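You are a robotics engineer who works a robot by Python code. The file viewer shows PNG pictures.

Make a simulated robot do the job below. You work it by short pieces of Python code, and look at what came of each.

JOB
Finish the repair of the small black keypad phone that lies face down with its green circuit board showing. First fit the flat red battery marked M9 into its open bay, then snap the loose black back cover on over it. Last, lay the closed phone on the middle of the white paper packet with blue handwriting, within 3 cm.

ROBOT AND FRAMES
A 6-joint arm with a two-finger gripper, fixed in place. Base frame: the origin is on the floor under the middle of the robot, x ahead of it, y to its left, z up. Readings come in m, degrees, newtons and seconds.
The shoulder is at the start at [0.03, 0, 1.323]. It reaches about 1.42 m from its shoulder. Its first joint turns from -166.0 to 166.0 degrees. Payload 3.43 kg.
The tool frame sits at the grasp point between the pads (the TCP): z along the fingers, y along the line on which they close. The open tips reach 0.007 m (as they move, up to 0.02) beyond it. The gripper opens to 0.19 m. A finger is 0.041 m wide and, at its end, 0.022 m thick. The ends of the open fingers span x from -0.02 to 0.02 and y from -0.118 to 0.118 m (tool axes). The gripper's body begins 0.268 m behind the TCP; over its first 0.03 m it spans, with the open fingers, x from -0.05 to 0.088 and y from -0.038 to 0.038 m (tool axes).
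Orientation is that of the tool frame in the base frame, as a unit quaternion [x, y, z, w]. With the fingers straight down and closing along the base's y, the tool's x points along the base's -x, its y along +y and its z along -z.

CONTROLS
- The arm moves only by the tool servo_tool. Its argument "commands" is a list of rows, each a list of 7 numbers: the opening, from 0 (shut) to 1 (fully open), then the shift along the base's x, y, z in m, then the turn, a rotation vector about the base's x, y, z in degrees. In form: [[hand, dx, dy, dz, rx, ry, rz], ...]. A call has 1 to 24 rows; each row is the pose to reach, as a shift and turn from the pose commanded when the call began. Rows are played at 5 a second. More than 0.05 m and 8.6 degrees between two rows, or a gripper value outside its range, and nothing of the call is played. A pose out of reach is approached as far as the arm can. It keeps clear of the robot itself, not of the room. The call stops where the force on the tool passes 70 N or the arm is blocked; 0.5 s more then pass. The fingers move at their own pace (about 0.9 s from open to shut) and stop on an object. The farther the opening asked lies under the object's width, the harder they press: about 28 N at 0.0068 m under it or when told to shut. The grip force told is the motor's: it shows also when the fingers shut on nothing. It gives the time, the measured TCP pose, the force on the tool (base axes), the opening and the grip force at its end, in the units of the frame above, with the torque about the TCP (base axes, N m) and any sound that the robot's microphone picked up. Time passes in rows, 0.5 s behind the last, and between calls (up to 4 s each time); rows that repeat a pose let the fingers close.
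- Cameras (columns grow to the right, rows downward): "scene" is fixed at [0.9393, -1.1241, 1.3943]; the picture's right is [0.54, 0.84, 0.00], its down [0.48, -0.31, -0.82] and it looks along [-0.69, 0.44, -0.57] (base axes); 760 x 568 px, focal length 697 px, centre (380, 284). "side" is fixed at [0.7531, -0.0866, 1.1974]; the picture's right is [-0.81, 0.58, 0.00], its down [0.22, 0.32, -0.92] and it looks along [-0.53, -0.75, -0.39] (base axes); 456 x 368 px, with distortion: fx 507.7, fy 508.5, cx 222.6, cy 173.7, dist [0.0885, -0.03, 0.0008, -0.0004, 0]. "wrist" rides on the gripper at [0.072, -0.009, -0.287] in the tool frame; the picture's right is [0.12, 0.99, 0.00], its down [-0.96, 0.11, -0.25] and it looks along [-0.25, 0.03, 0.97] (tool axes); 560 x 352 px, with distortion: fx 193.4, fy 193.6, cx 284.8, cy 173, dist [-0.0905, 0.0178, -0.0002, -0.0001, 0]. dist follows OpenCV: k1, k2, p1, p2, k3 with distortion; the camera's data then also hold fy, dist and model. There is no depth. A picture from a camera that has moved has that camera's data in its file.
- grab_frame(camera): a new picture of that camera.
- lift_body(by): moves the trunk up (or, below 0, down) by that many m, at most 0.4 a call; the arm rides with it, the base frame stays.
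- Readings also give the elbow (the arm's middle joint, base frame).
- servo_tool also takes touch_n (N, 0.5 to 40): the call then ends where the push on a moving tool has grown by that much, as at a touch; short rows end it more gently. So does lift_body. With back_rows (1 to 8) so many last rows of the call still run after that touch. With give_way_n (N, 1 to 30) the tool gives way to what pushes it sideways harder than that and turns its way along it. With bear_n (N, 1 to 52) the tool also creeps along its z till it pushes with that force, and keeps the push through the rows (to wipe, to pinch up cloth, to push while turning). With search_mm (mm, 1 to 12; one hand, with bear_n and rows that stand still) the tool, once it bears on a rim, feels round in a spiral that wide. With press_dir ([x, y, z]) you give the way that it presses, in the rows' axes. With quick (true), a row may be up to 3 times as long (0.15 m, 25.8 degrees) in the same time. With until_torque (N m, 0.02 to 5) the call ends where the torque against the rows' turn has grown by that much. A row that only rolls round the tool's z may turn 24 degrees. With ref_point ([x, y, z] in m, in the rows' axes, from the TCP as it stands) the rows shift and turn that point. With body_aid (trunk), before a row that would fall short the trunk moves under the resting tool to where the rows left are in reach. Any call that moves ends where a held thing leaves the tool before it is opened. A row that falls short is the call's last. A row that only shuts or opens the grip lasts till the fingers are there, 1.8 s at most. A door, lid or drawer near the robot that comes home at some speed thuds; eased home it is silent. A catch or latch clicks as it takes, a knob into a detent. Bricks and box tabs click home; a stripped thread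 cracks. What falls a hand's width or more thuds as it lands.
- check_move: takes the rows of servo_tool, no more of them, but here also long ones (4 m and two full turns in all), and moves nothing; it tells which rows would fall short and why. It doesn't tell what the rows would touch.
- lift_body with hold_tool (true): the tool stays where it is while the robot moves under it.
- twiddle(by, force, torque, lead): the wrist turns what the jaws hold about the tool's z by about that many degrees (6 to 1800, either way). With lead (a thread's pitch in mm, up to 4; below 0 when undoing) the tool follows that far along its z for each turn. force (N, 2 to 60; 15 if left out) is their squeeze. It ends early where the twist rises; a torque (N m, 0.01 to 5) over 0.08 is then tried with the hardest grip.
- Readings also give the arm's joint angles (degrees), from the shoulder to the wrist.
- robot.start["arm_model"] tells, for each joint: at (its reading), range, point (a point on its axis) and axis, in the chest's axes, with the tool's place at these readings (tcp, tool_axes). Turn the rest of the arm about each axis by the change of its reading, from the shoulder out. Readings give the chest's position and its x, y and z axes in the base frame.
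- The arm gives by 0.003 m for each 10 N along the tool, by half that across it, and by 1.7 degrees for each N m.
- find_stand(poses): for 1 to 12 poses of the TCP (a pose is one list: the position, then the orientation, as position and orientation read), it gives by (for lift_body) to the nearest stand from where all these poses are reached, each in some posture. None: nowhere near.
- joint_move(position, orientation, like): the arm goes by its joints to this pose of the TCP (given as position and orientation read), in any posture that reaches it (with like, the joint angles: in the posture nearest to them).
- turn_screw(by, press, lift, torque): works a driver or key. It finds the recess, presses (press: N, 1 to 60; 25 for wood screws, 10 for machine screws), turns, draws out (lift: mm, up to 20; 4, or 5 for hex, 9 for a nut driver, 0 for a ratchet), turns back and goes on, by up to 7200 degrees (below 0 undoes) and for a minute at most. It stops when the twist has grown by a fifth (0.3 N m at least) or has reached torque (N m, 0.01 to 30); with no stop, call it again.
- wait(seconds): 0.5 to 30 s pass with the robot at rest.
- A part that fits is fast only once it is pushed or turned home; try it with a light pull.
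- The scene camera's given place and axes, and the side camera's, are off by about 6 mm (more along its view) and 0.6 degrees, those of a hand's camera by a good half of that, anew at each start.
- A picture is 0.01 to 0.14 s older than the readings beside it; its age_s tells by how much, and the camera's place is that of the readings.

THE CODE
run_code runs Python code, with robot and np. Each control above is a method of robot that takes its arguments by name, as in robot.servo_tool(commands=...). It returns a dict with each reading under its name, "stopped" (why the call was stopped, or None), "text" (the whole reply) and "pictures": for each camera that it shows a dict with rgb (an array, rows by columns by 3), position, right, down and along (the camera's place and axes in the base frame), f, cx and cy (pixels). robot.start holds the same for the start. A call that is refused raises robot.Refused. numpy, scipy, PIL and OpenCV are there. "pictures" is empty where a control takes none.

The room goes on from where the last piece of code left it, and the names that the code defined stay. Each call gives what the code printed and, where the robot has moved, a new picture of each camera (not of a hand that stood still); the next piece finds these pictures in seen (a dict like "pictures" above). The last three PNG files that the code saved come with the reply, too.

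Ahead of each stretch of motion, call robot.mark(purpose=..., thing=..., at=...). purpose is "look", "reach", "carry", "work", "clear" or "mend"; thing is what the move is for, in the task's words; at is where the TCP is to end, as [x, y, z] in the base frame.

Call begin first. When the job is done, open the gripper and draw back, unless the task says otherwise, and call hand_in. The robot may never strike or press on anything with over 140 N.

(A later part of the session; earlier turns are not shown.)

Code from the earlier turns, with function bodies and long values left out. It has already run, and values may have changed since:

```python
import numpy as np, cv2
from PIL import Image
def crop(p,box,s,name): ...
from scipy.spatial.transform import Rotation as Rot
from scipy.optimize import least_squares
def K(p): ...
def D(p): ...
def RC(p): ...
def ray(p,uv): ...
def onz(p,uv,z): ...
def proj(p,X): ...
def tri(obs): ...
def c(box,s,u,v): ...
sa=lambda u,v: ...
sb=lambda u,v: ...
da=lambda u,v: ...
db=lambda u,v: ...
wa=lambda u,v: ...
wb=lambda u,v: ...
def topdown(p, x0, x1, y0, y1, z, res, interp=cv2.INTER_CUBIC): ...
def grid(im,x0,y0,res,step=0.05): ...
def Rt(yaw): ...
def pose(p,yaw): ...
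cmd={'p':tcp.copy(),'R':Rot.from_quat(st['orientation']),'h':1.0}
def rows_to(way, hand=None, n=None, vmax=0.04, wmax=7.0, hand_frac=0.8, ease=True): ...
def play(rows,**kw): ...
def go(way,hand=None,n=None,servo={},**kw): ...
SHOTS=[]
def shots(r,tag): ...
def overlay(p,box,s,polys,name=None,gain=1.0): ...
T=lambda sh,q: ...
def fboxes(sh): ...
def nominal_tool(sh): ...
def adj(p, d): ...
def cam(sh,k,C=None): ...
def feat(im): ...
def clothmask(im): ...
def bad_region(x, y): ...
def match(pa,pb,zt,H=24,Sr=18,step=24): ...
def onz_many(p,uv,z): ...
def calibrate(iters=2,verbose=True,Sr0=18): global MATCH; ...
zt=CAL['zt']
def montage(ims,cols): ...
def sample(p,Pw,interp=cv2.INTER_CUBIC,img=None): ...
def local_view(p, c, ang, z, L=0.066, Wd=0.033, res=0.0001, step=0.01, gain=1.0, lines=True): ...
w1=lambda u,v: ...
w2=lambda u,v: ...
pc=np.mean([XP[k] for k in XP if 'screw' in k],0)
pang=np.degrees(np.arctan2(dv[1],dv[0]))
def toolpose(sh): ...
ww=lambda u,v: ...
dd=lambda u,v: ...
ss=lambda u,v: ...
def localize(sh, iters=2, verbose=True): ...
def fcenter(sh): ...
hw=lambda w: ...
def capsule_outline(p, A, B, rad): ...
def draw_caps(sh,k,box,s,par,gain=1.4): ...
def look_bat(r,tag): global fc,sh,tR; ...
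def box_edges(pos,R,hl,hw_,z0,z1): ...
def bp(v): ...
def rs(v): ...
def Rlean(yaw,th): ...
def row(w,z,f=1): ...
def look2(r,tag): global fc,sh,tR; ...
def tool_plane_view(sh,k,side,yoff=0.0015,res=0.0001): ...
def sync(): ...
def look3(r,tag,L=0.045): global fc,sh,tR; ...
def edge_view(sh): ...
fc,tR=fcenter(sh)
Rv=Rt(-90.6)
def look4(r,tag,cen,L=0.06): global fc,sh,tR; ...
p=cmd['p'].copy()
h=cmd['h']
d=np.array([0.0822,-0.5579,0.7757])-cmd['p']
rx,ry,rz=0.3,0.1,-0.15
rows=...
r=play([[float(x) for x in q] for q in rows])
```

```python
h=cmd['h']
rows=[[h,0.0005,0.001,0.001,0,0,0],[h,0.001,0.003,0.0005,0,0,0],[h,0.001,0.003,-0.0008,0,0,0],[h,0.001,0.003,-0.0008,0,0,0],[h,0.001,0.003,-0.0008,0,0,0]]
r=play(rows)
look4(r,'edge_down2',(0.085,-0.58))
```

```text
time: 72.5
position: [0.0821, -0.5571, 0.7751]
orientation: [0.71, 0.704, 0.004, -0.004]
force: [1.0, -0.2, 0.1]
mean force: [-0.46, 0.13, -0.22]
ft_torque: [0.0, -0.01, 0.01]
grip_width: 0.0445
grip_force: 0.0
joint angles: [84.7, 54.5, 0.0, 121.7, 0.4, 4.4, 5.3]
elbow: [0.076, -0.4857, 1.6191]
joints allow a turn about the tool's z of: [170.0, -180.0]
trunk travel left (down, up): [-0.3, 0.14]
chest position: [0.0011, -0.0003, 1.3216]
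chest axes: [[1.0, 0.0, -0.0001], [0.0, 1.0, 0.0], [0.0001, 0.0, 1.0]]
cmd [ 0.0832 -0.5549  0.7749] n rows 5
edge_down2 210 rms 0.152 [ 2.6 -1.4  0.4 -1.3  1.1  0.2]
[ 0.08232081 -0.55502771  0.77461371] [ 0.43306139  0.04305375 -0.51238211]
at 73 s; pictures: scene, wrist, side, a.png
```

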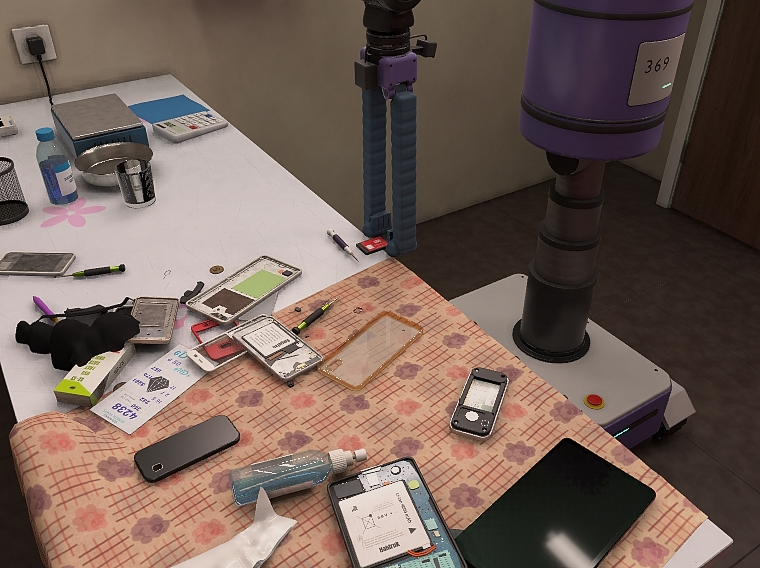

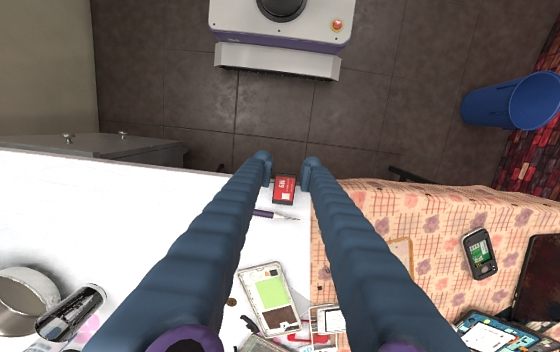

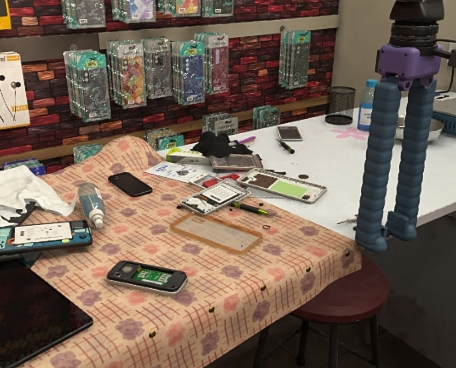

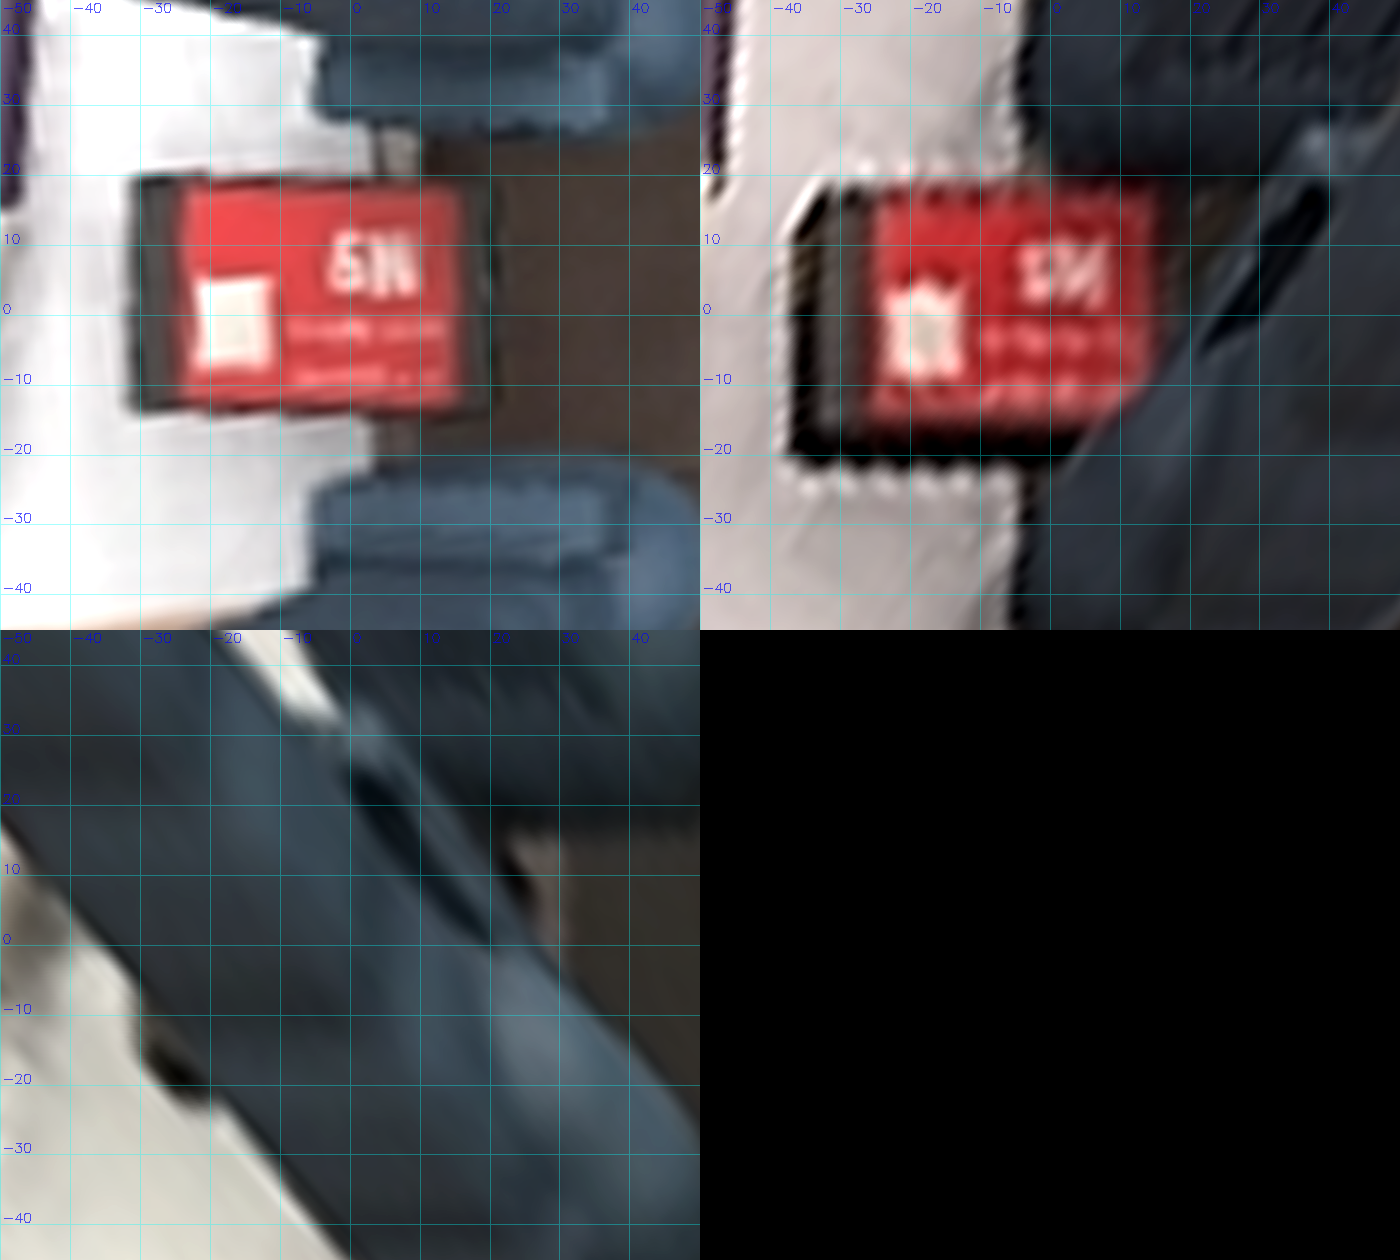

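```python
rows=[[hw(w),-0.0002,-0.001,0,0,0,0] for w in (0.041,0.0376,0.0342,0.0285,0.0285,0.0285)]
r=play(rows)
look4(r,'edge_grip',(0.085,-0.58))
```

```text
time: 74.3
position: [0.0811, -0.5586, 0.7766]
orientation: [0.71, 0.704, 0.002, -0.004]
force: [0.1, 0.3, 1.5]
mean force: [-0.29, 0.06, 1.13]
ft_torque: [0.03, 0.06, 0.0]
grip_width: 0.0342
grip_force: 16.8
joint angles: [84.7, 54.4, 0.0, 121.6, -0.6, 4.5, 6.4]
elbow: [0.076, -0.4857, 1.6191]
joints allow a turn about the tool's z of: [170.0, -180.0]
trunk travel left (down, up): [-0.3, 0.14]
chest position: [0.0011, -0.0004, 1.3216]
chest axes: [[1.0, 0.0, -0.0001], [0.0, 1.0, 0.0001], [0.0001, -0.0001, 1.0]]
cmd [ 0.083  -0.5559  0.7749] n rows 6
edge_grip 212 rms 0.149 [ 2.8 -0.1  0.8 -1.7 -1.2  0.3]
[ 0.0819657  -0.55617636  0.77559301] [ 0.31842582  0.12148349 -0.54102258]
at 74 s; pictures: scene, wrist, side, a.png
```

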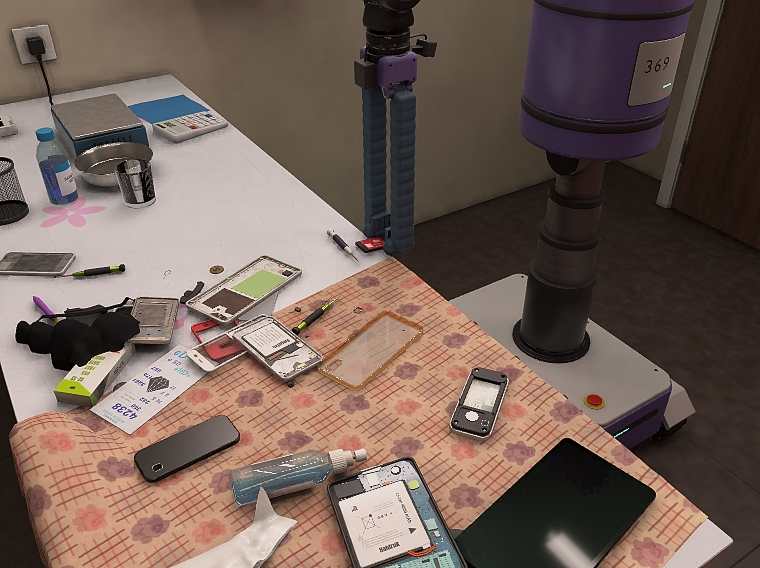

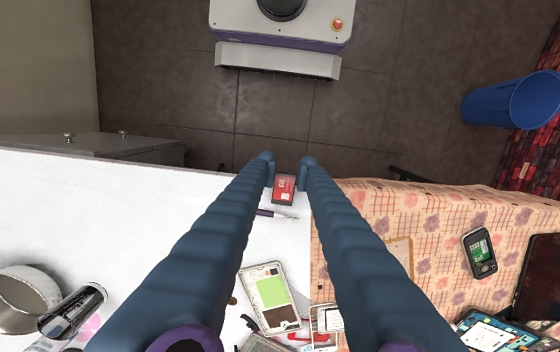

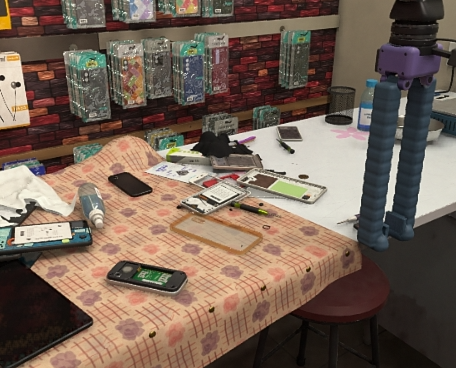

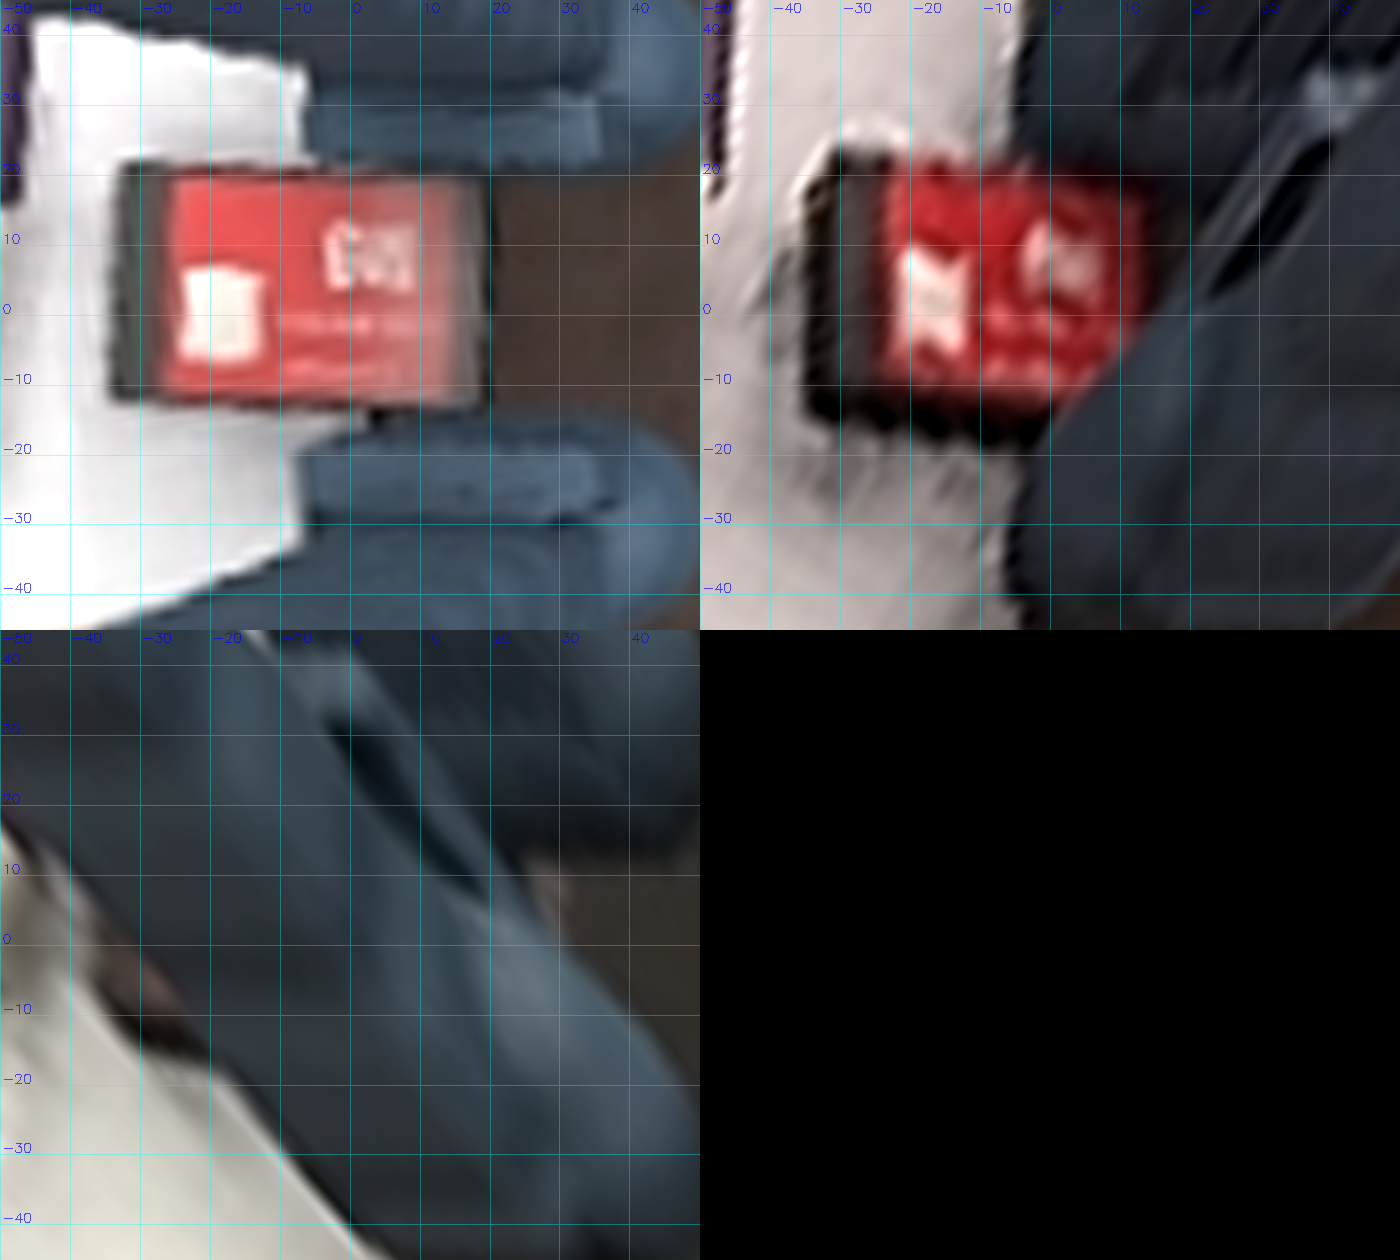

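```python
r=robot.wait(seconds=1.0); print(r['text'])
look4(r,'edge_grip_wait',(0.085,-0.58))
a=np.asarray(SHOTS[-1]['pics']['scene']['rgb']);b=np.asarray(SHOTS[-2]['pics']['scene']['rgb'])
Image.fromarray(montage([overlay(cam(s,'scene'),(345,220,425,265),12,[],None,1.5) for s in SHOTS[-3:]],1)).save('b.png')
```

```text
time: 75.3
position: [0.0811, -0.5586, 0.7766]
orientation: [0.71, 0.704, 0.002, -0.004]
force: [0.1, 0.7, 1.2]
mean force: [-0.02, 0.49, 1.6]
ft_torque: [-0.02, 0.03, 0.0]
grip_width: 0.0342
grip_force: 16.4
joint angles: [84.7, 54.4, 0.0, 121.6, -0.5, 4.5, 6.4]
elbow: [0.076, -0.4857, 1.6191]
trunk travel left (down, up): [-0.3, 0.14]
chest position: [0.0011, -0.0004, 1.3216]
chest axes: [[1.0, 0.0, -0.0002], [0.0, 1.0, 0.0001], [0.0002, -0.0001, 1.0]]
edge_grip_wait 212 rms 0.149 [ 2.8  0.2  0.8 -1.2 -1.1  0.3]
[ 0.08199178 -0.55621824  0.77558159] [ 0.37391241  0.1161202  -0.55113699]
at 75 s; pictures: scene, wrist, side, a.png, b.png
```

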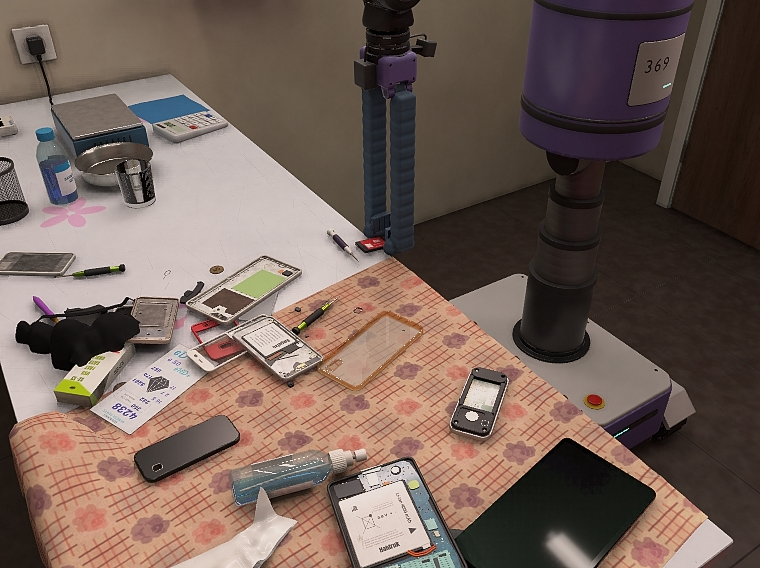

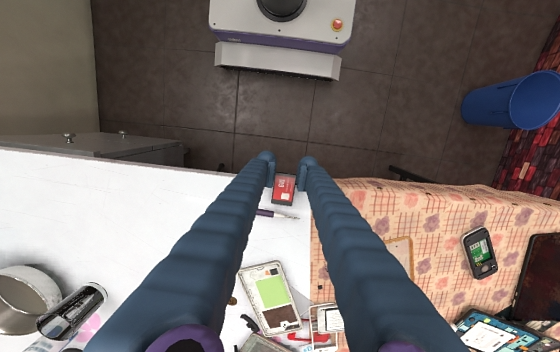

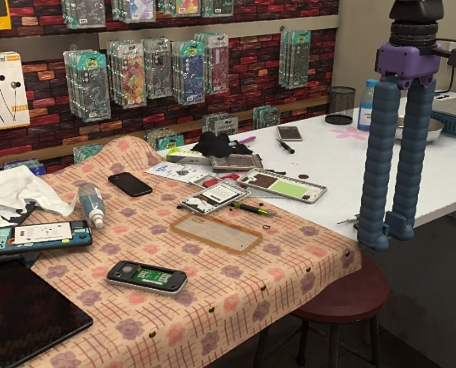

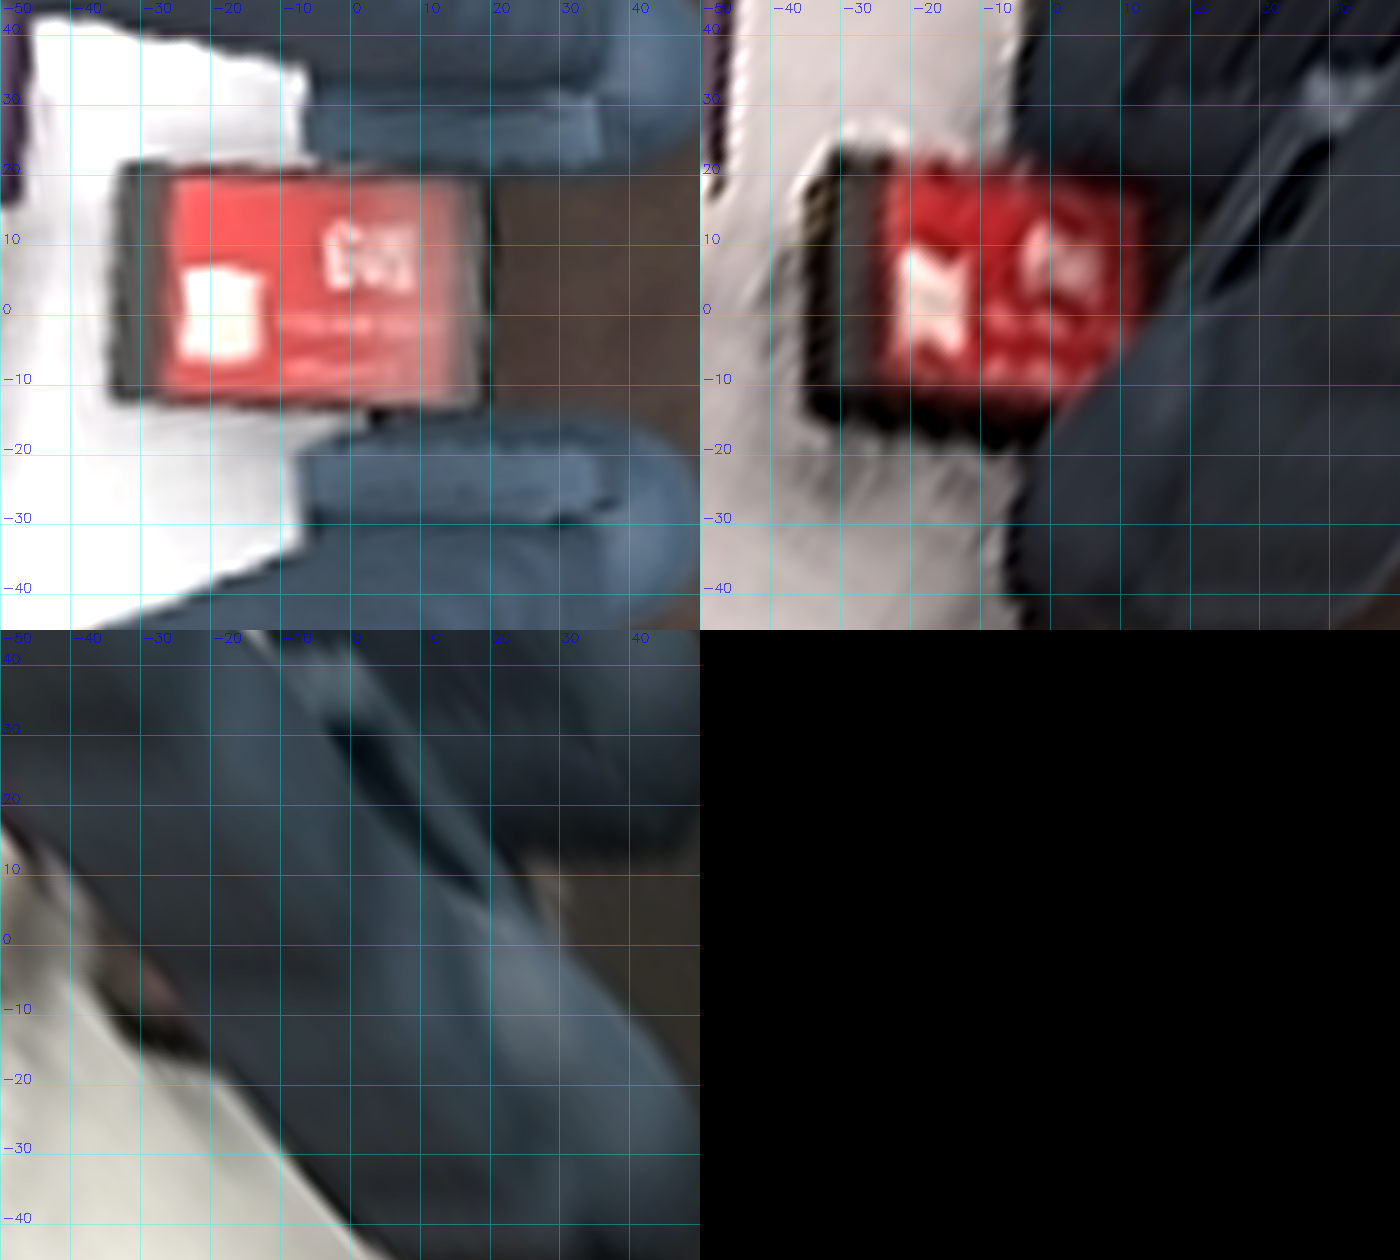

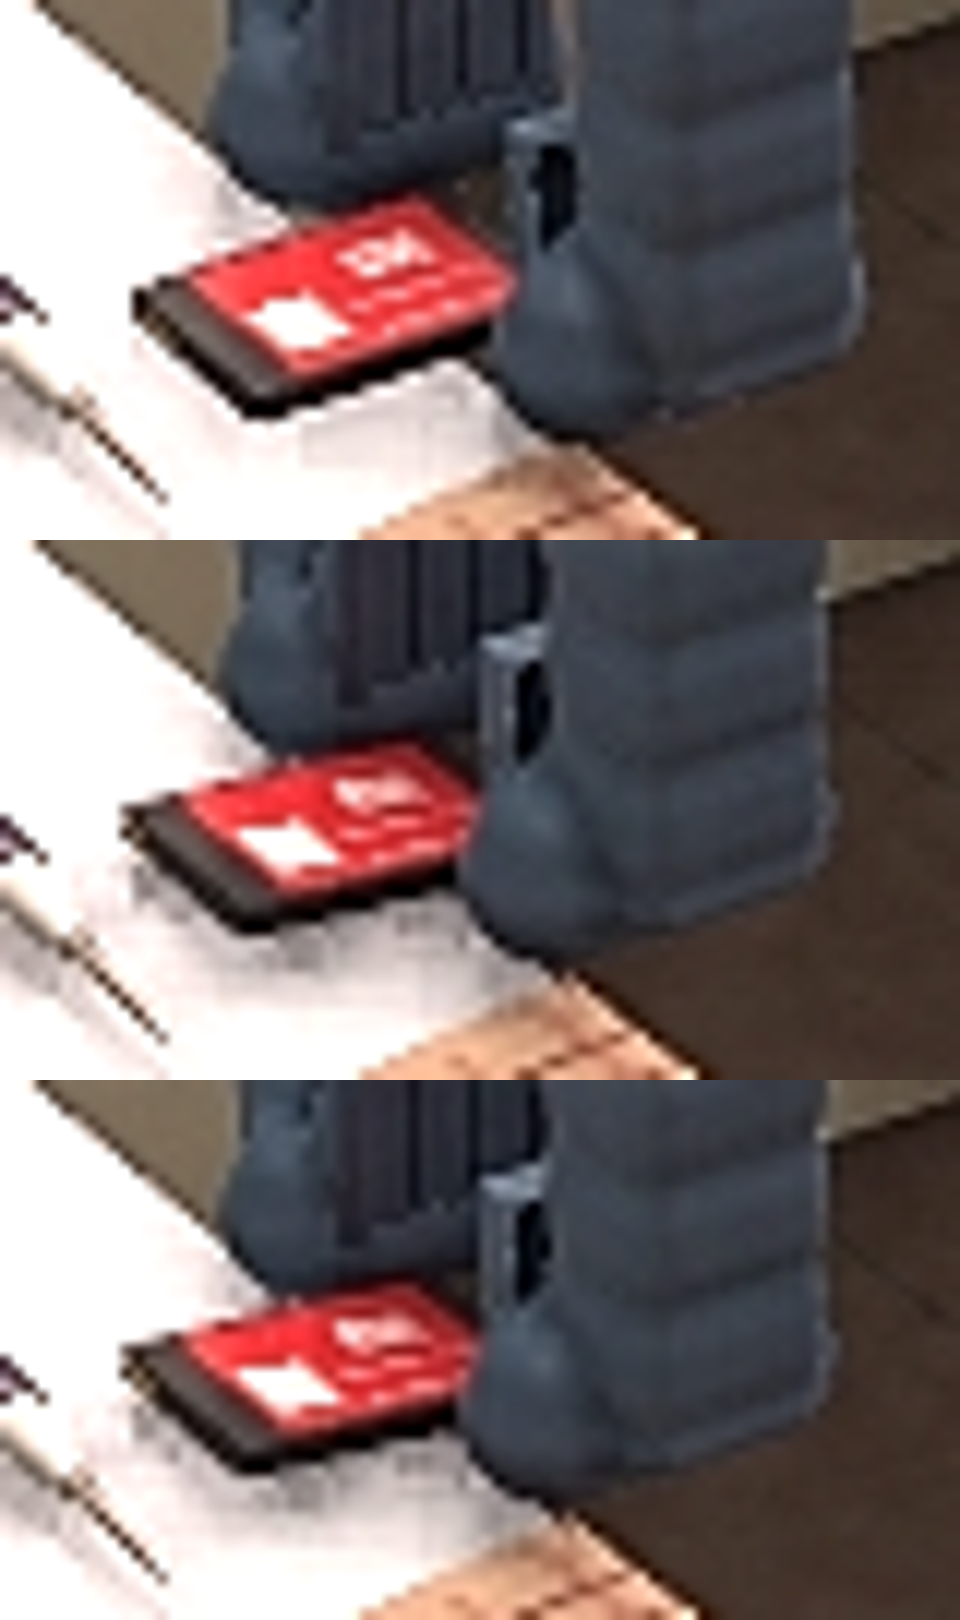

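```python
robot.mark(purpose='carry',thing='flat red battery marked M9',at=[0.452,-0.648,0.795])
h=cmd['h']
rows=[[h,0,-0.0003,0.002,0,0,0],[h,0,-0.0008,0.005,0,0,0],[h,0.001,-0.004,0.009,0,0,0],[h,0.005,-0.010,0.014,0,0,0],[h,0.014,-0.018,0.018,0,0,0],[h,0.028,-0.026,0.021,0,0,0],[h,0.045,-0.032,0.023,0,0,0],[h,0.058,-0.035,0.024,0,0,0]]
r=play(rows)
shots(r,'lift3'); sh=SHOTS[-1]; localize(sh); fc,tR=fcenter(sh); print(fc,(tR*Rt(-90).inv()).as_rotvec(degrees=True))
Image.fromarray(montage([overlay(cam(s,'wrist'),(255,150,315,215),10,[],None,1.2) for s in SHOTS[-2:]]+[overlay(cam(sh,'scene'),(350,225,425,290),8,[],None,1.5),overlay(cam(sh,'side'),(300,195,375,260),8,[],None,1.3)],2)).save('a.png')
```

```text
time: 77.4
position: [0.1389, -0.5917, 0.7987]
orientation: [0.711, 0.704, 0.002, -0.002]
force: [0.2, -0.1, -0.9]
ft_torque: [0.02, -0.02, -0.04]
grip_width: 0.0342
grip_force: 16.7
joint angles: [79.7, 52.9, 0.0, 116.6, 1.1, 10.8, 9.8]
elbow: [0.1154, -0.4753, 1.6316]
joints allow a turn about the tool's z of: [160.0, -180.0]
trunk travel left (down, up): [-0.3, 0.14]
chest position: [0.0011, -0.0003, 1.3216]
chest axes: [[1.0, 0.0, -0.0002], [0.0, 1.0, 0.0], [0.0002, 0.0, 1.0]]
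cmd [ 0.141  -0.5909  0.7989] n rows 8
lift3 243 rms 0.141 [ 1.8  0.1  0.6 -0.6 -0.6 -0. ]
[ 0.13982953 -0.59058315  0.79930464] [ 0.31971889 -0.14786613 -0.53701104]
at 77 s; pictures: scene, wrist, side, a.png
```

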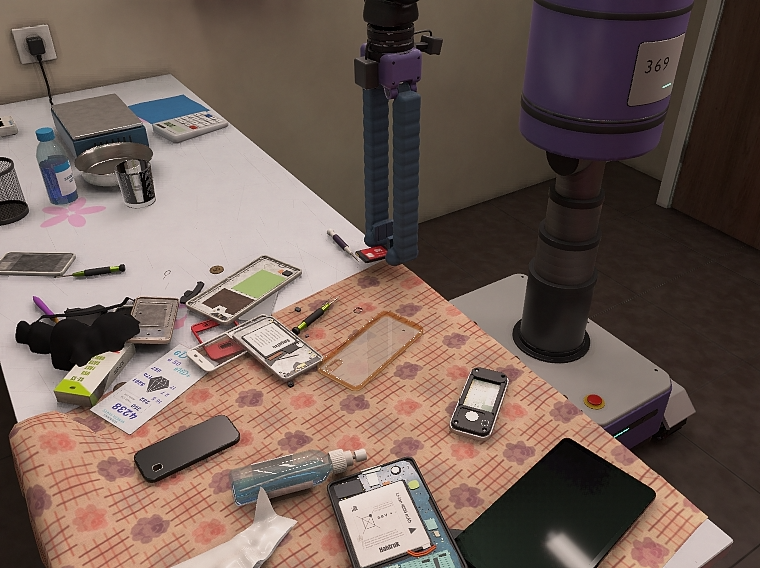

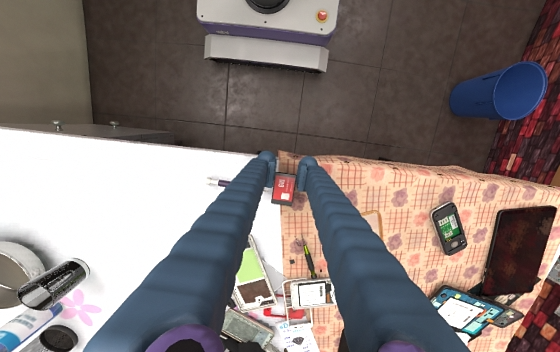

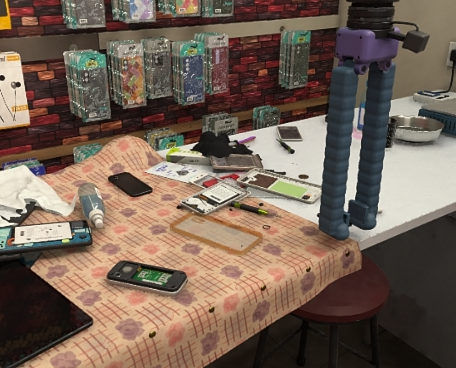

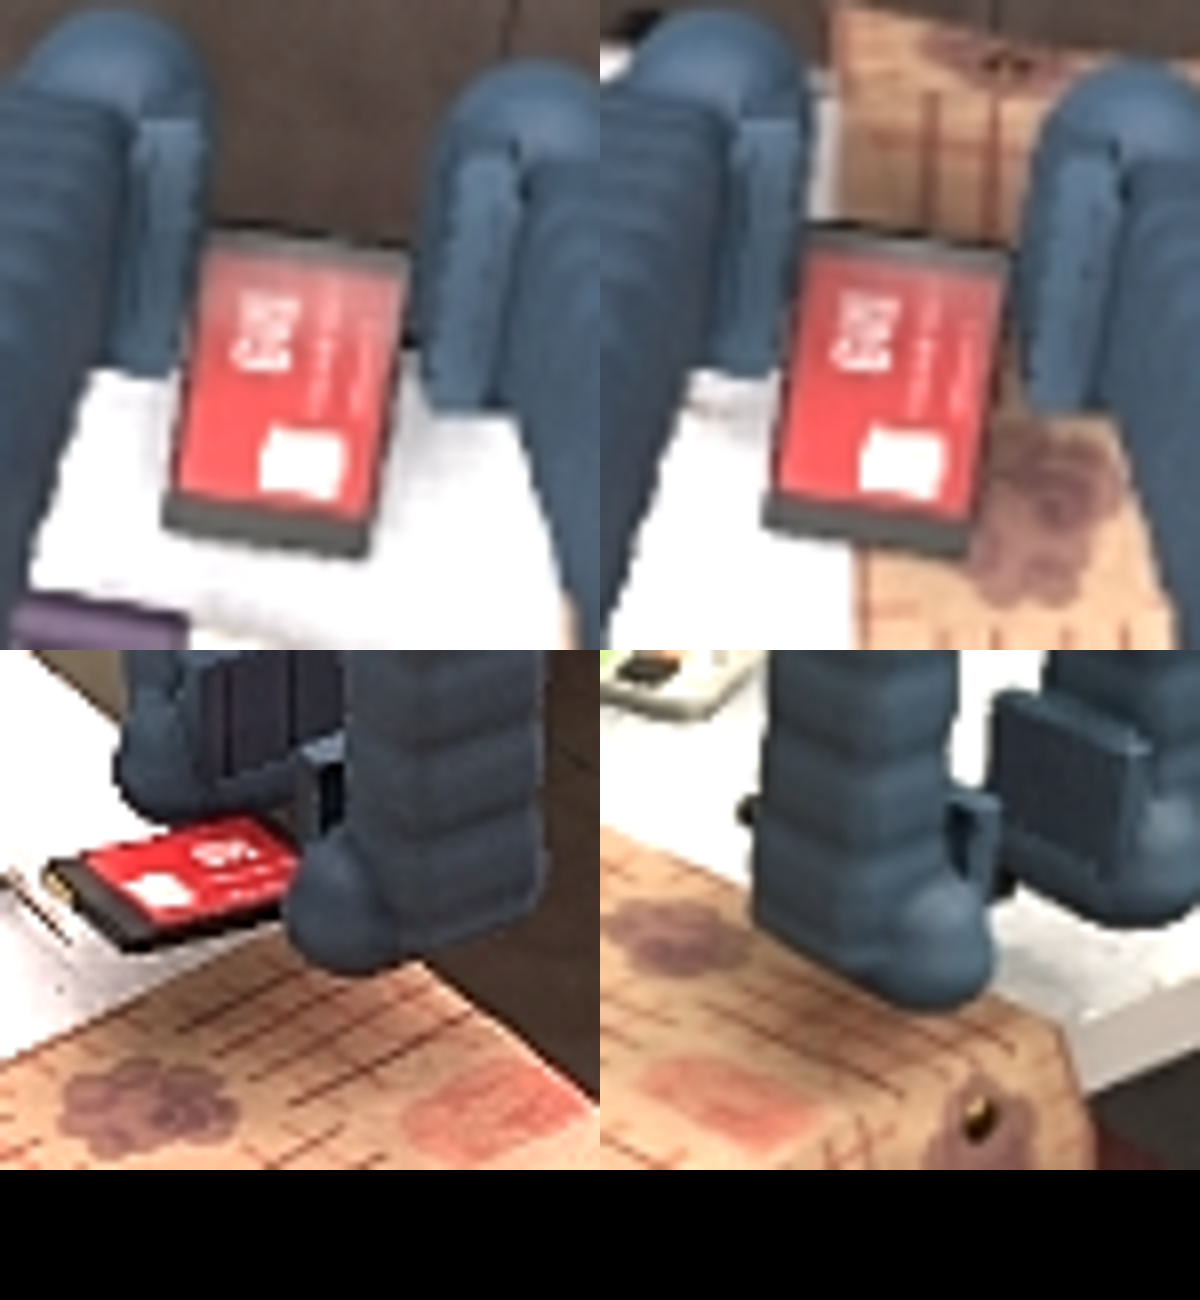

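```python
tags={s['tag']:s for s in SHOTS}
Image.fromarray(montage([local_view(cam(tags[t],'wrist'),pc,pang,zt+0.0125,L=0.066,Wd=0.03,gain=1.3,step=0.005) for t in ('drag2','prepush')],1)).save('a.png')
Image.fromarray(montage([local_view(cam(tags['drag3'],'scene'),pc,pang,zt+0.0125,L=0.066,Wd=0.03,gain=1.5,step=0.005),local_view(cam(tags['drag5'],'wrist'),pc,pang,zt+0.0125,L=0.066,Wd=0.03,gain=1.5,step=0.005)],1)).save('b.png')
# battery template from a flat view
def frame_view(p,pos,R,L=0.03,Wd=0.02,res=0.00025):
    us=np.arange(-L,L,res)+res/2; vs=-(np.arange(-Wd,Wd,res)+res/2)
    Q=np.stack(np.broadcast_arrays(us[None,:],vs[:,None],0.0),-1)
    return sample(p,pos+Q@R.as_matrix().T)
ims=[local_view(cam(tags[t],k),(0.355,-0.9248),89.3,zt+0.0055,L=0.033,Wd=0.022,res=0.0001,step=0.005) for t,k in (('start','scene'),('hover_bat','wrist'),('touch_table','wrist'),('mid','wrist'))]
Image.fromarray(montage(ims,2)).save('c.png')
```

```text
at 77 s; pictures: a.png, b.png, c.png
```

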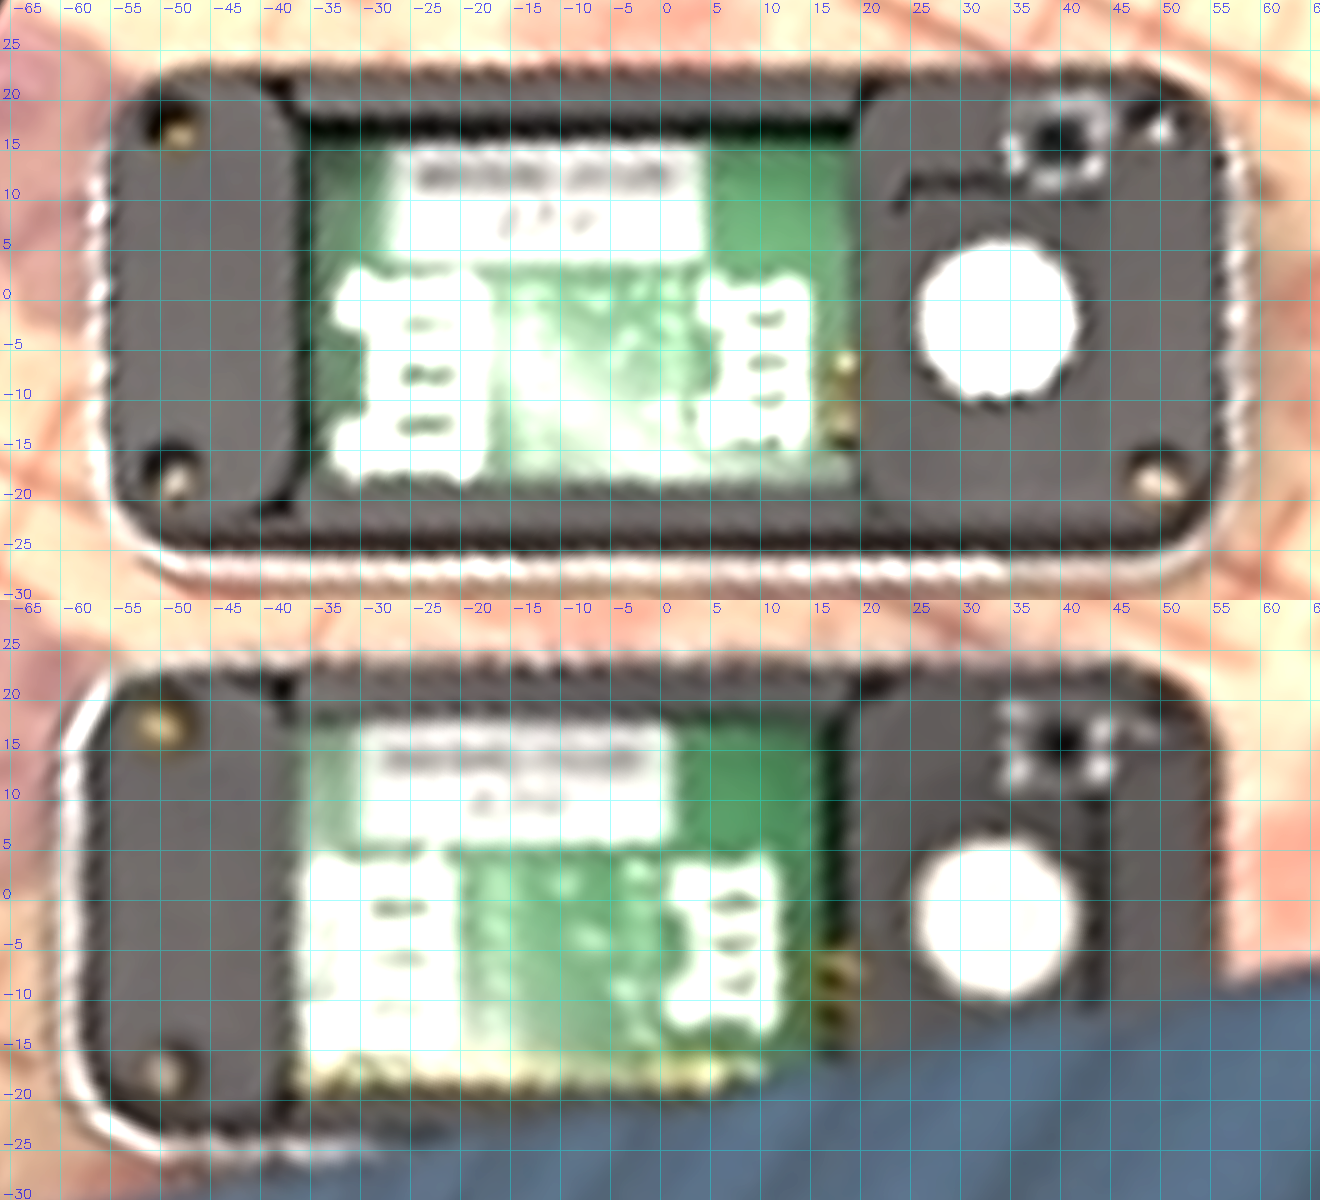

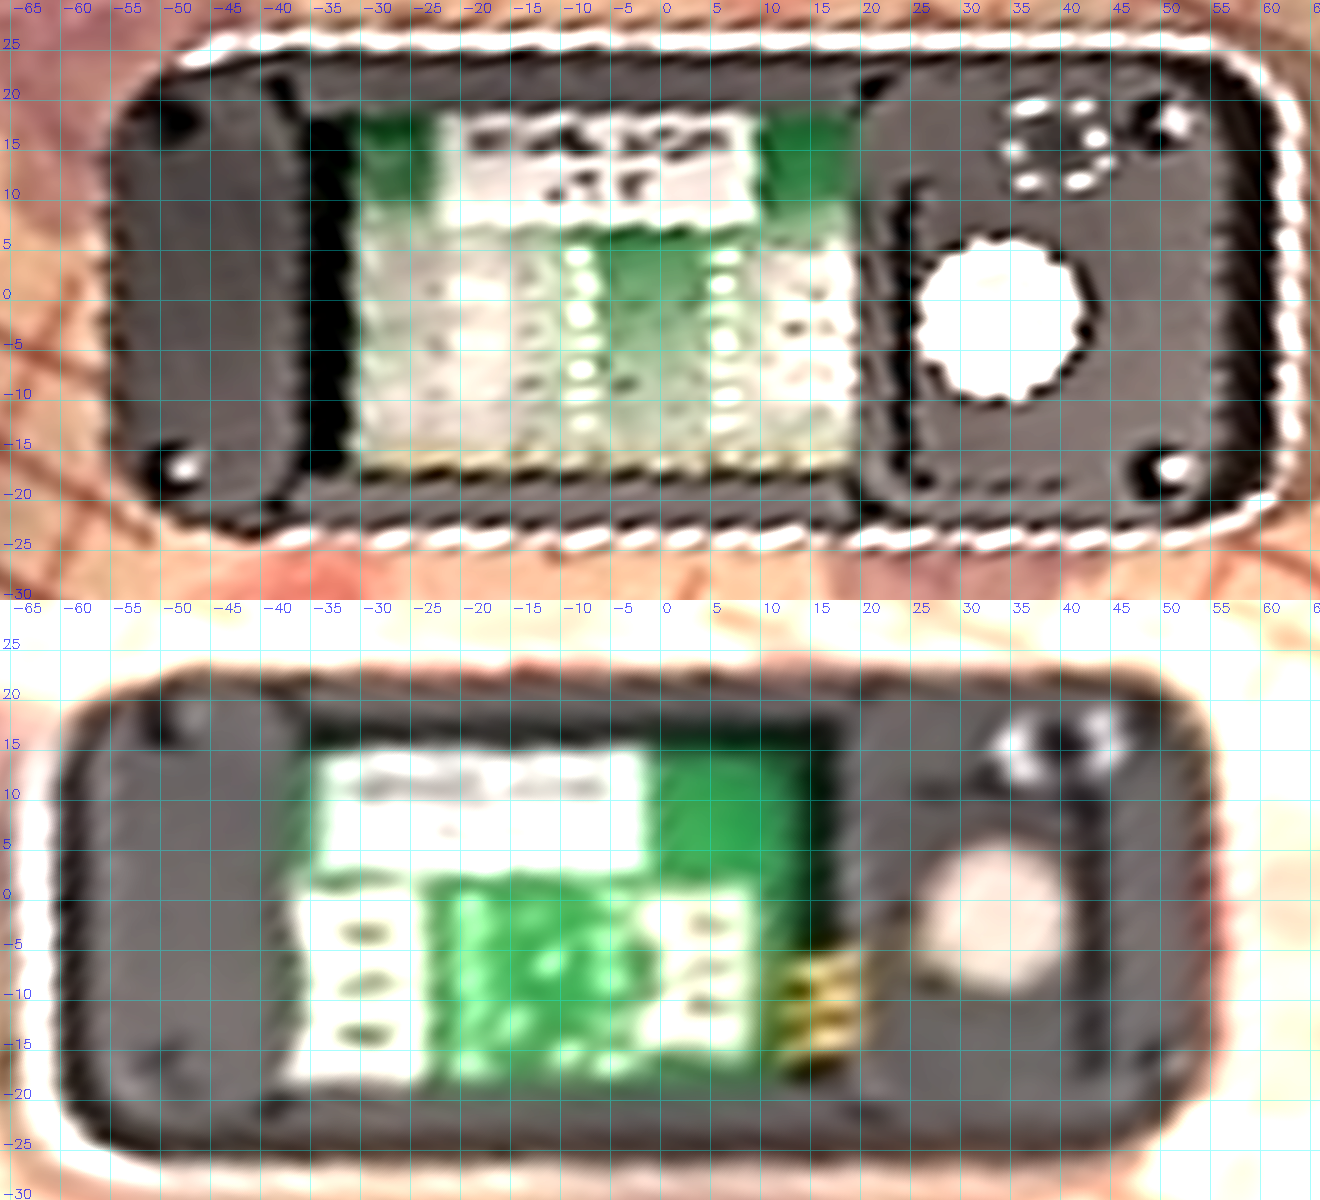

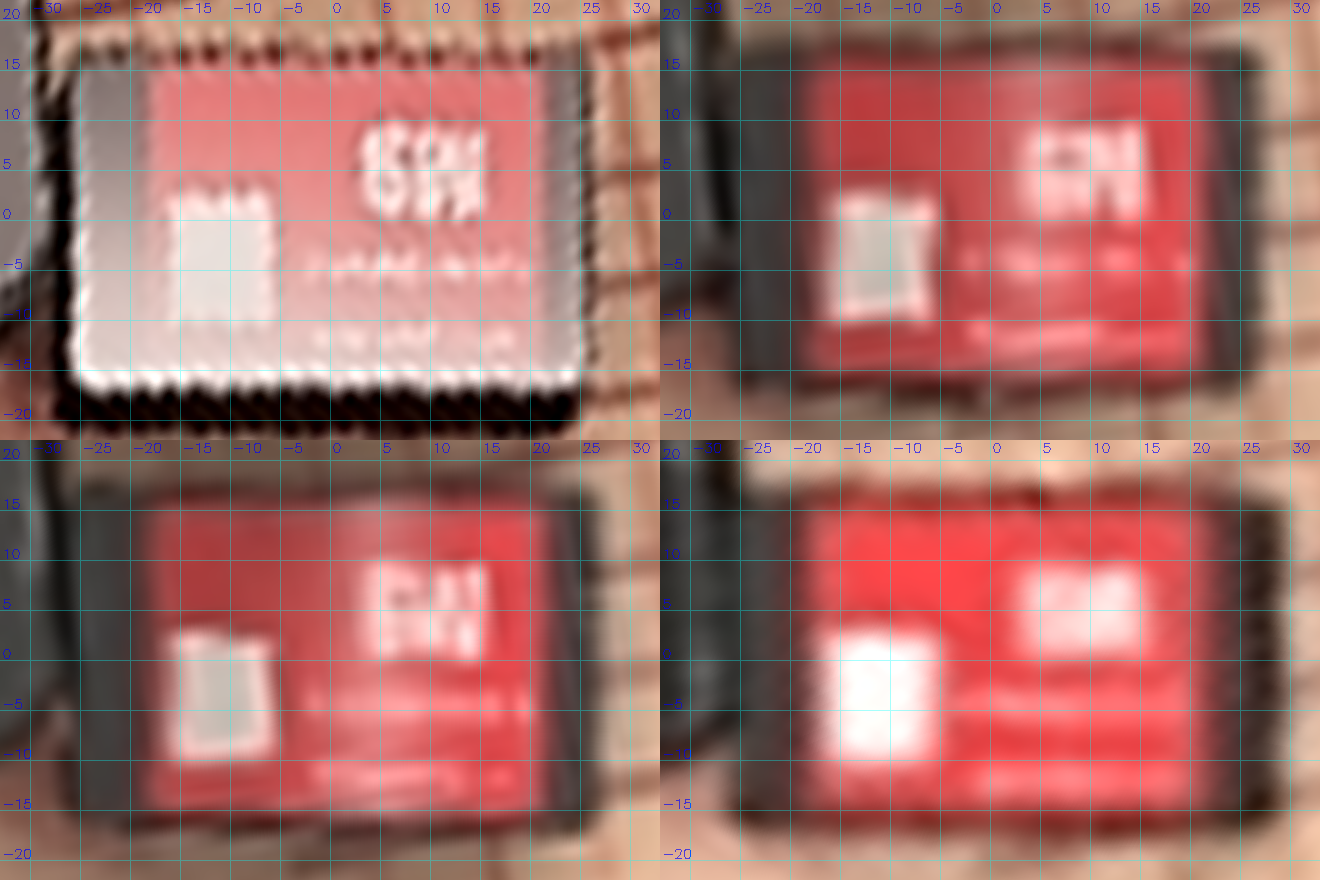

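```python
from scipy.optimize import minimize
from scipy.ndimage import map_coordinates, gaussian_filter
def redness(rgb):
    f=np.asarray(rgb).astype(np.float32); return (f[...,0]-0.5*(f[...,1]+f[...,2]))/255
def samp(img,p,X):
    uv=proj(p,X)-0.5; return map_coordinates(img,[uv[:,1],uv[:,0]],order=3,mode='nearest',prefilter=False)
BU,BV=np.meshgrid(np.arange(-24,24.1,0.8),np.arange(-14.4,14.5,0.8)); BQ=np.c_[BU.ravel(),BV.ravel(),np.zeros(BU.size)]/1000
Rb0=Rot.from_euler('z',89.3,degrees=True); pb0=np.array([0.355,-0.9251,zt+0.0055])
TPL=np.mean([samp(redness(cam(tags[t],'wrist')['rgb']),cam(tags[t],'wrist'),pb0+Rb0.apply(BQ)) for t in('hover_bat','touch_table')],0)
def fit_bat(cams,p0,R0_,flat=False,verbose=True):
    imgs=[redness(p['rgb']) for p in cams]
    blue=[cv2.dilate(((np.asarray(p['rgb'])[...,2].astype(int)-np.asarray(p['rgb'])[...,0])>6).astype(np.uint8),np.ones((3,3),np.uint8)).astype(np.float32) for p in cams]
    def pose_(v): return p0+v[:3]/1000,R0_*Rot.from_rotvec(v[3:],degrees=True)
    v=np.zeros(6)
    for it in range(3):
        p,R=pose_(v); X=p+R.apply(BQ)
        ms=[samp(b,q,X)<0.15 for b,q in zip(blue,cams)]
        def res(v):
            p,R=pose_(v); X=p+R.apply(BQ); out=[]
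            for im,q,m in zip(imgs,cams,ms):
                if m.sum()<200: continue
                a=samp(im,q,X[m]); t=TPL[m]; u=BQ[m,0]*40; w=BQ[m,1]*60
                A=np.c_[t,t*u,t*w,t*u*u,np.ones(len(t)),u]; co=np.linalg.lstsq(A,a,rcond=None)[0]
                out.append((a-A@co)/a.std())
            if flat: out.append(v[2:5]*100)
            return np.concatenate(out)
        s=least_squares(res,v,diff_step=None,x_scale=1.0,loss='soft_l1',f_scale=0.3,jac='3-point'); v=s.x
    p,R=pose_(v)
    if verbose: print('battery',np.round(p,4),'h',round((p[2]-zt)*1000,1),'euler',np.round(R.as_euler('xyz',degrees=True),1),'rms',round(float(np.sqrt((s.fun**2).mean())),3),[int(m.sum()) for m in ms])
    return p,R
def show_bat(sh,p,R,ks=('wrist','scene'),extra=[],half=(32,28),s=11):
    top,bot=box_edges(p,R,0.026,0.017,-0.0055,0); ims=[]
    for k in ks:
        q=cam(sh,k); u,v=np.round(proj(q,p)[0]).astype(int)
        ims.append(overlay(q,(u-half[0],v-half[1],u+half[0],v+half[1]),s,[(top,(255,255,0),True),(bot,(0,255,0),True)]+extra,None,1.4))
    return ims
sh=SHOTS[-1]
pB,RB=fit_bat([cam(sh,'wrist'),cam(sh,'scene')],fc+[0,-0.031,-0.008],Rot.from_euler('xyz',[0,6,89],degrees=True))
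inh_p=tR.inv().apply(pB-fc); inh_R=tR.inv()*RB; print('in hand',np.round(inh_p*1000,1))
Image.fromarray(montage(show_bat(sh,pB,RB),2)).save('a.png')
```

```text
battery [ 0.1393 -0.6214  0.7912] h 29.8 euler [-3.4  4.5 89.1] rms 0.208 [2246, 2094]
in hand [-30.9  -0.3   8. ]
at 77 s; pictures: a.png
```

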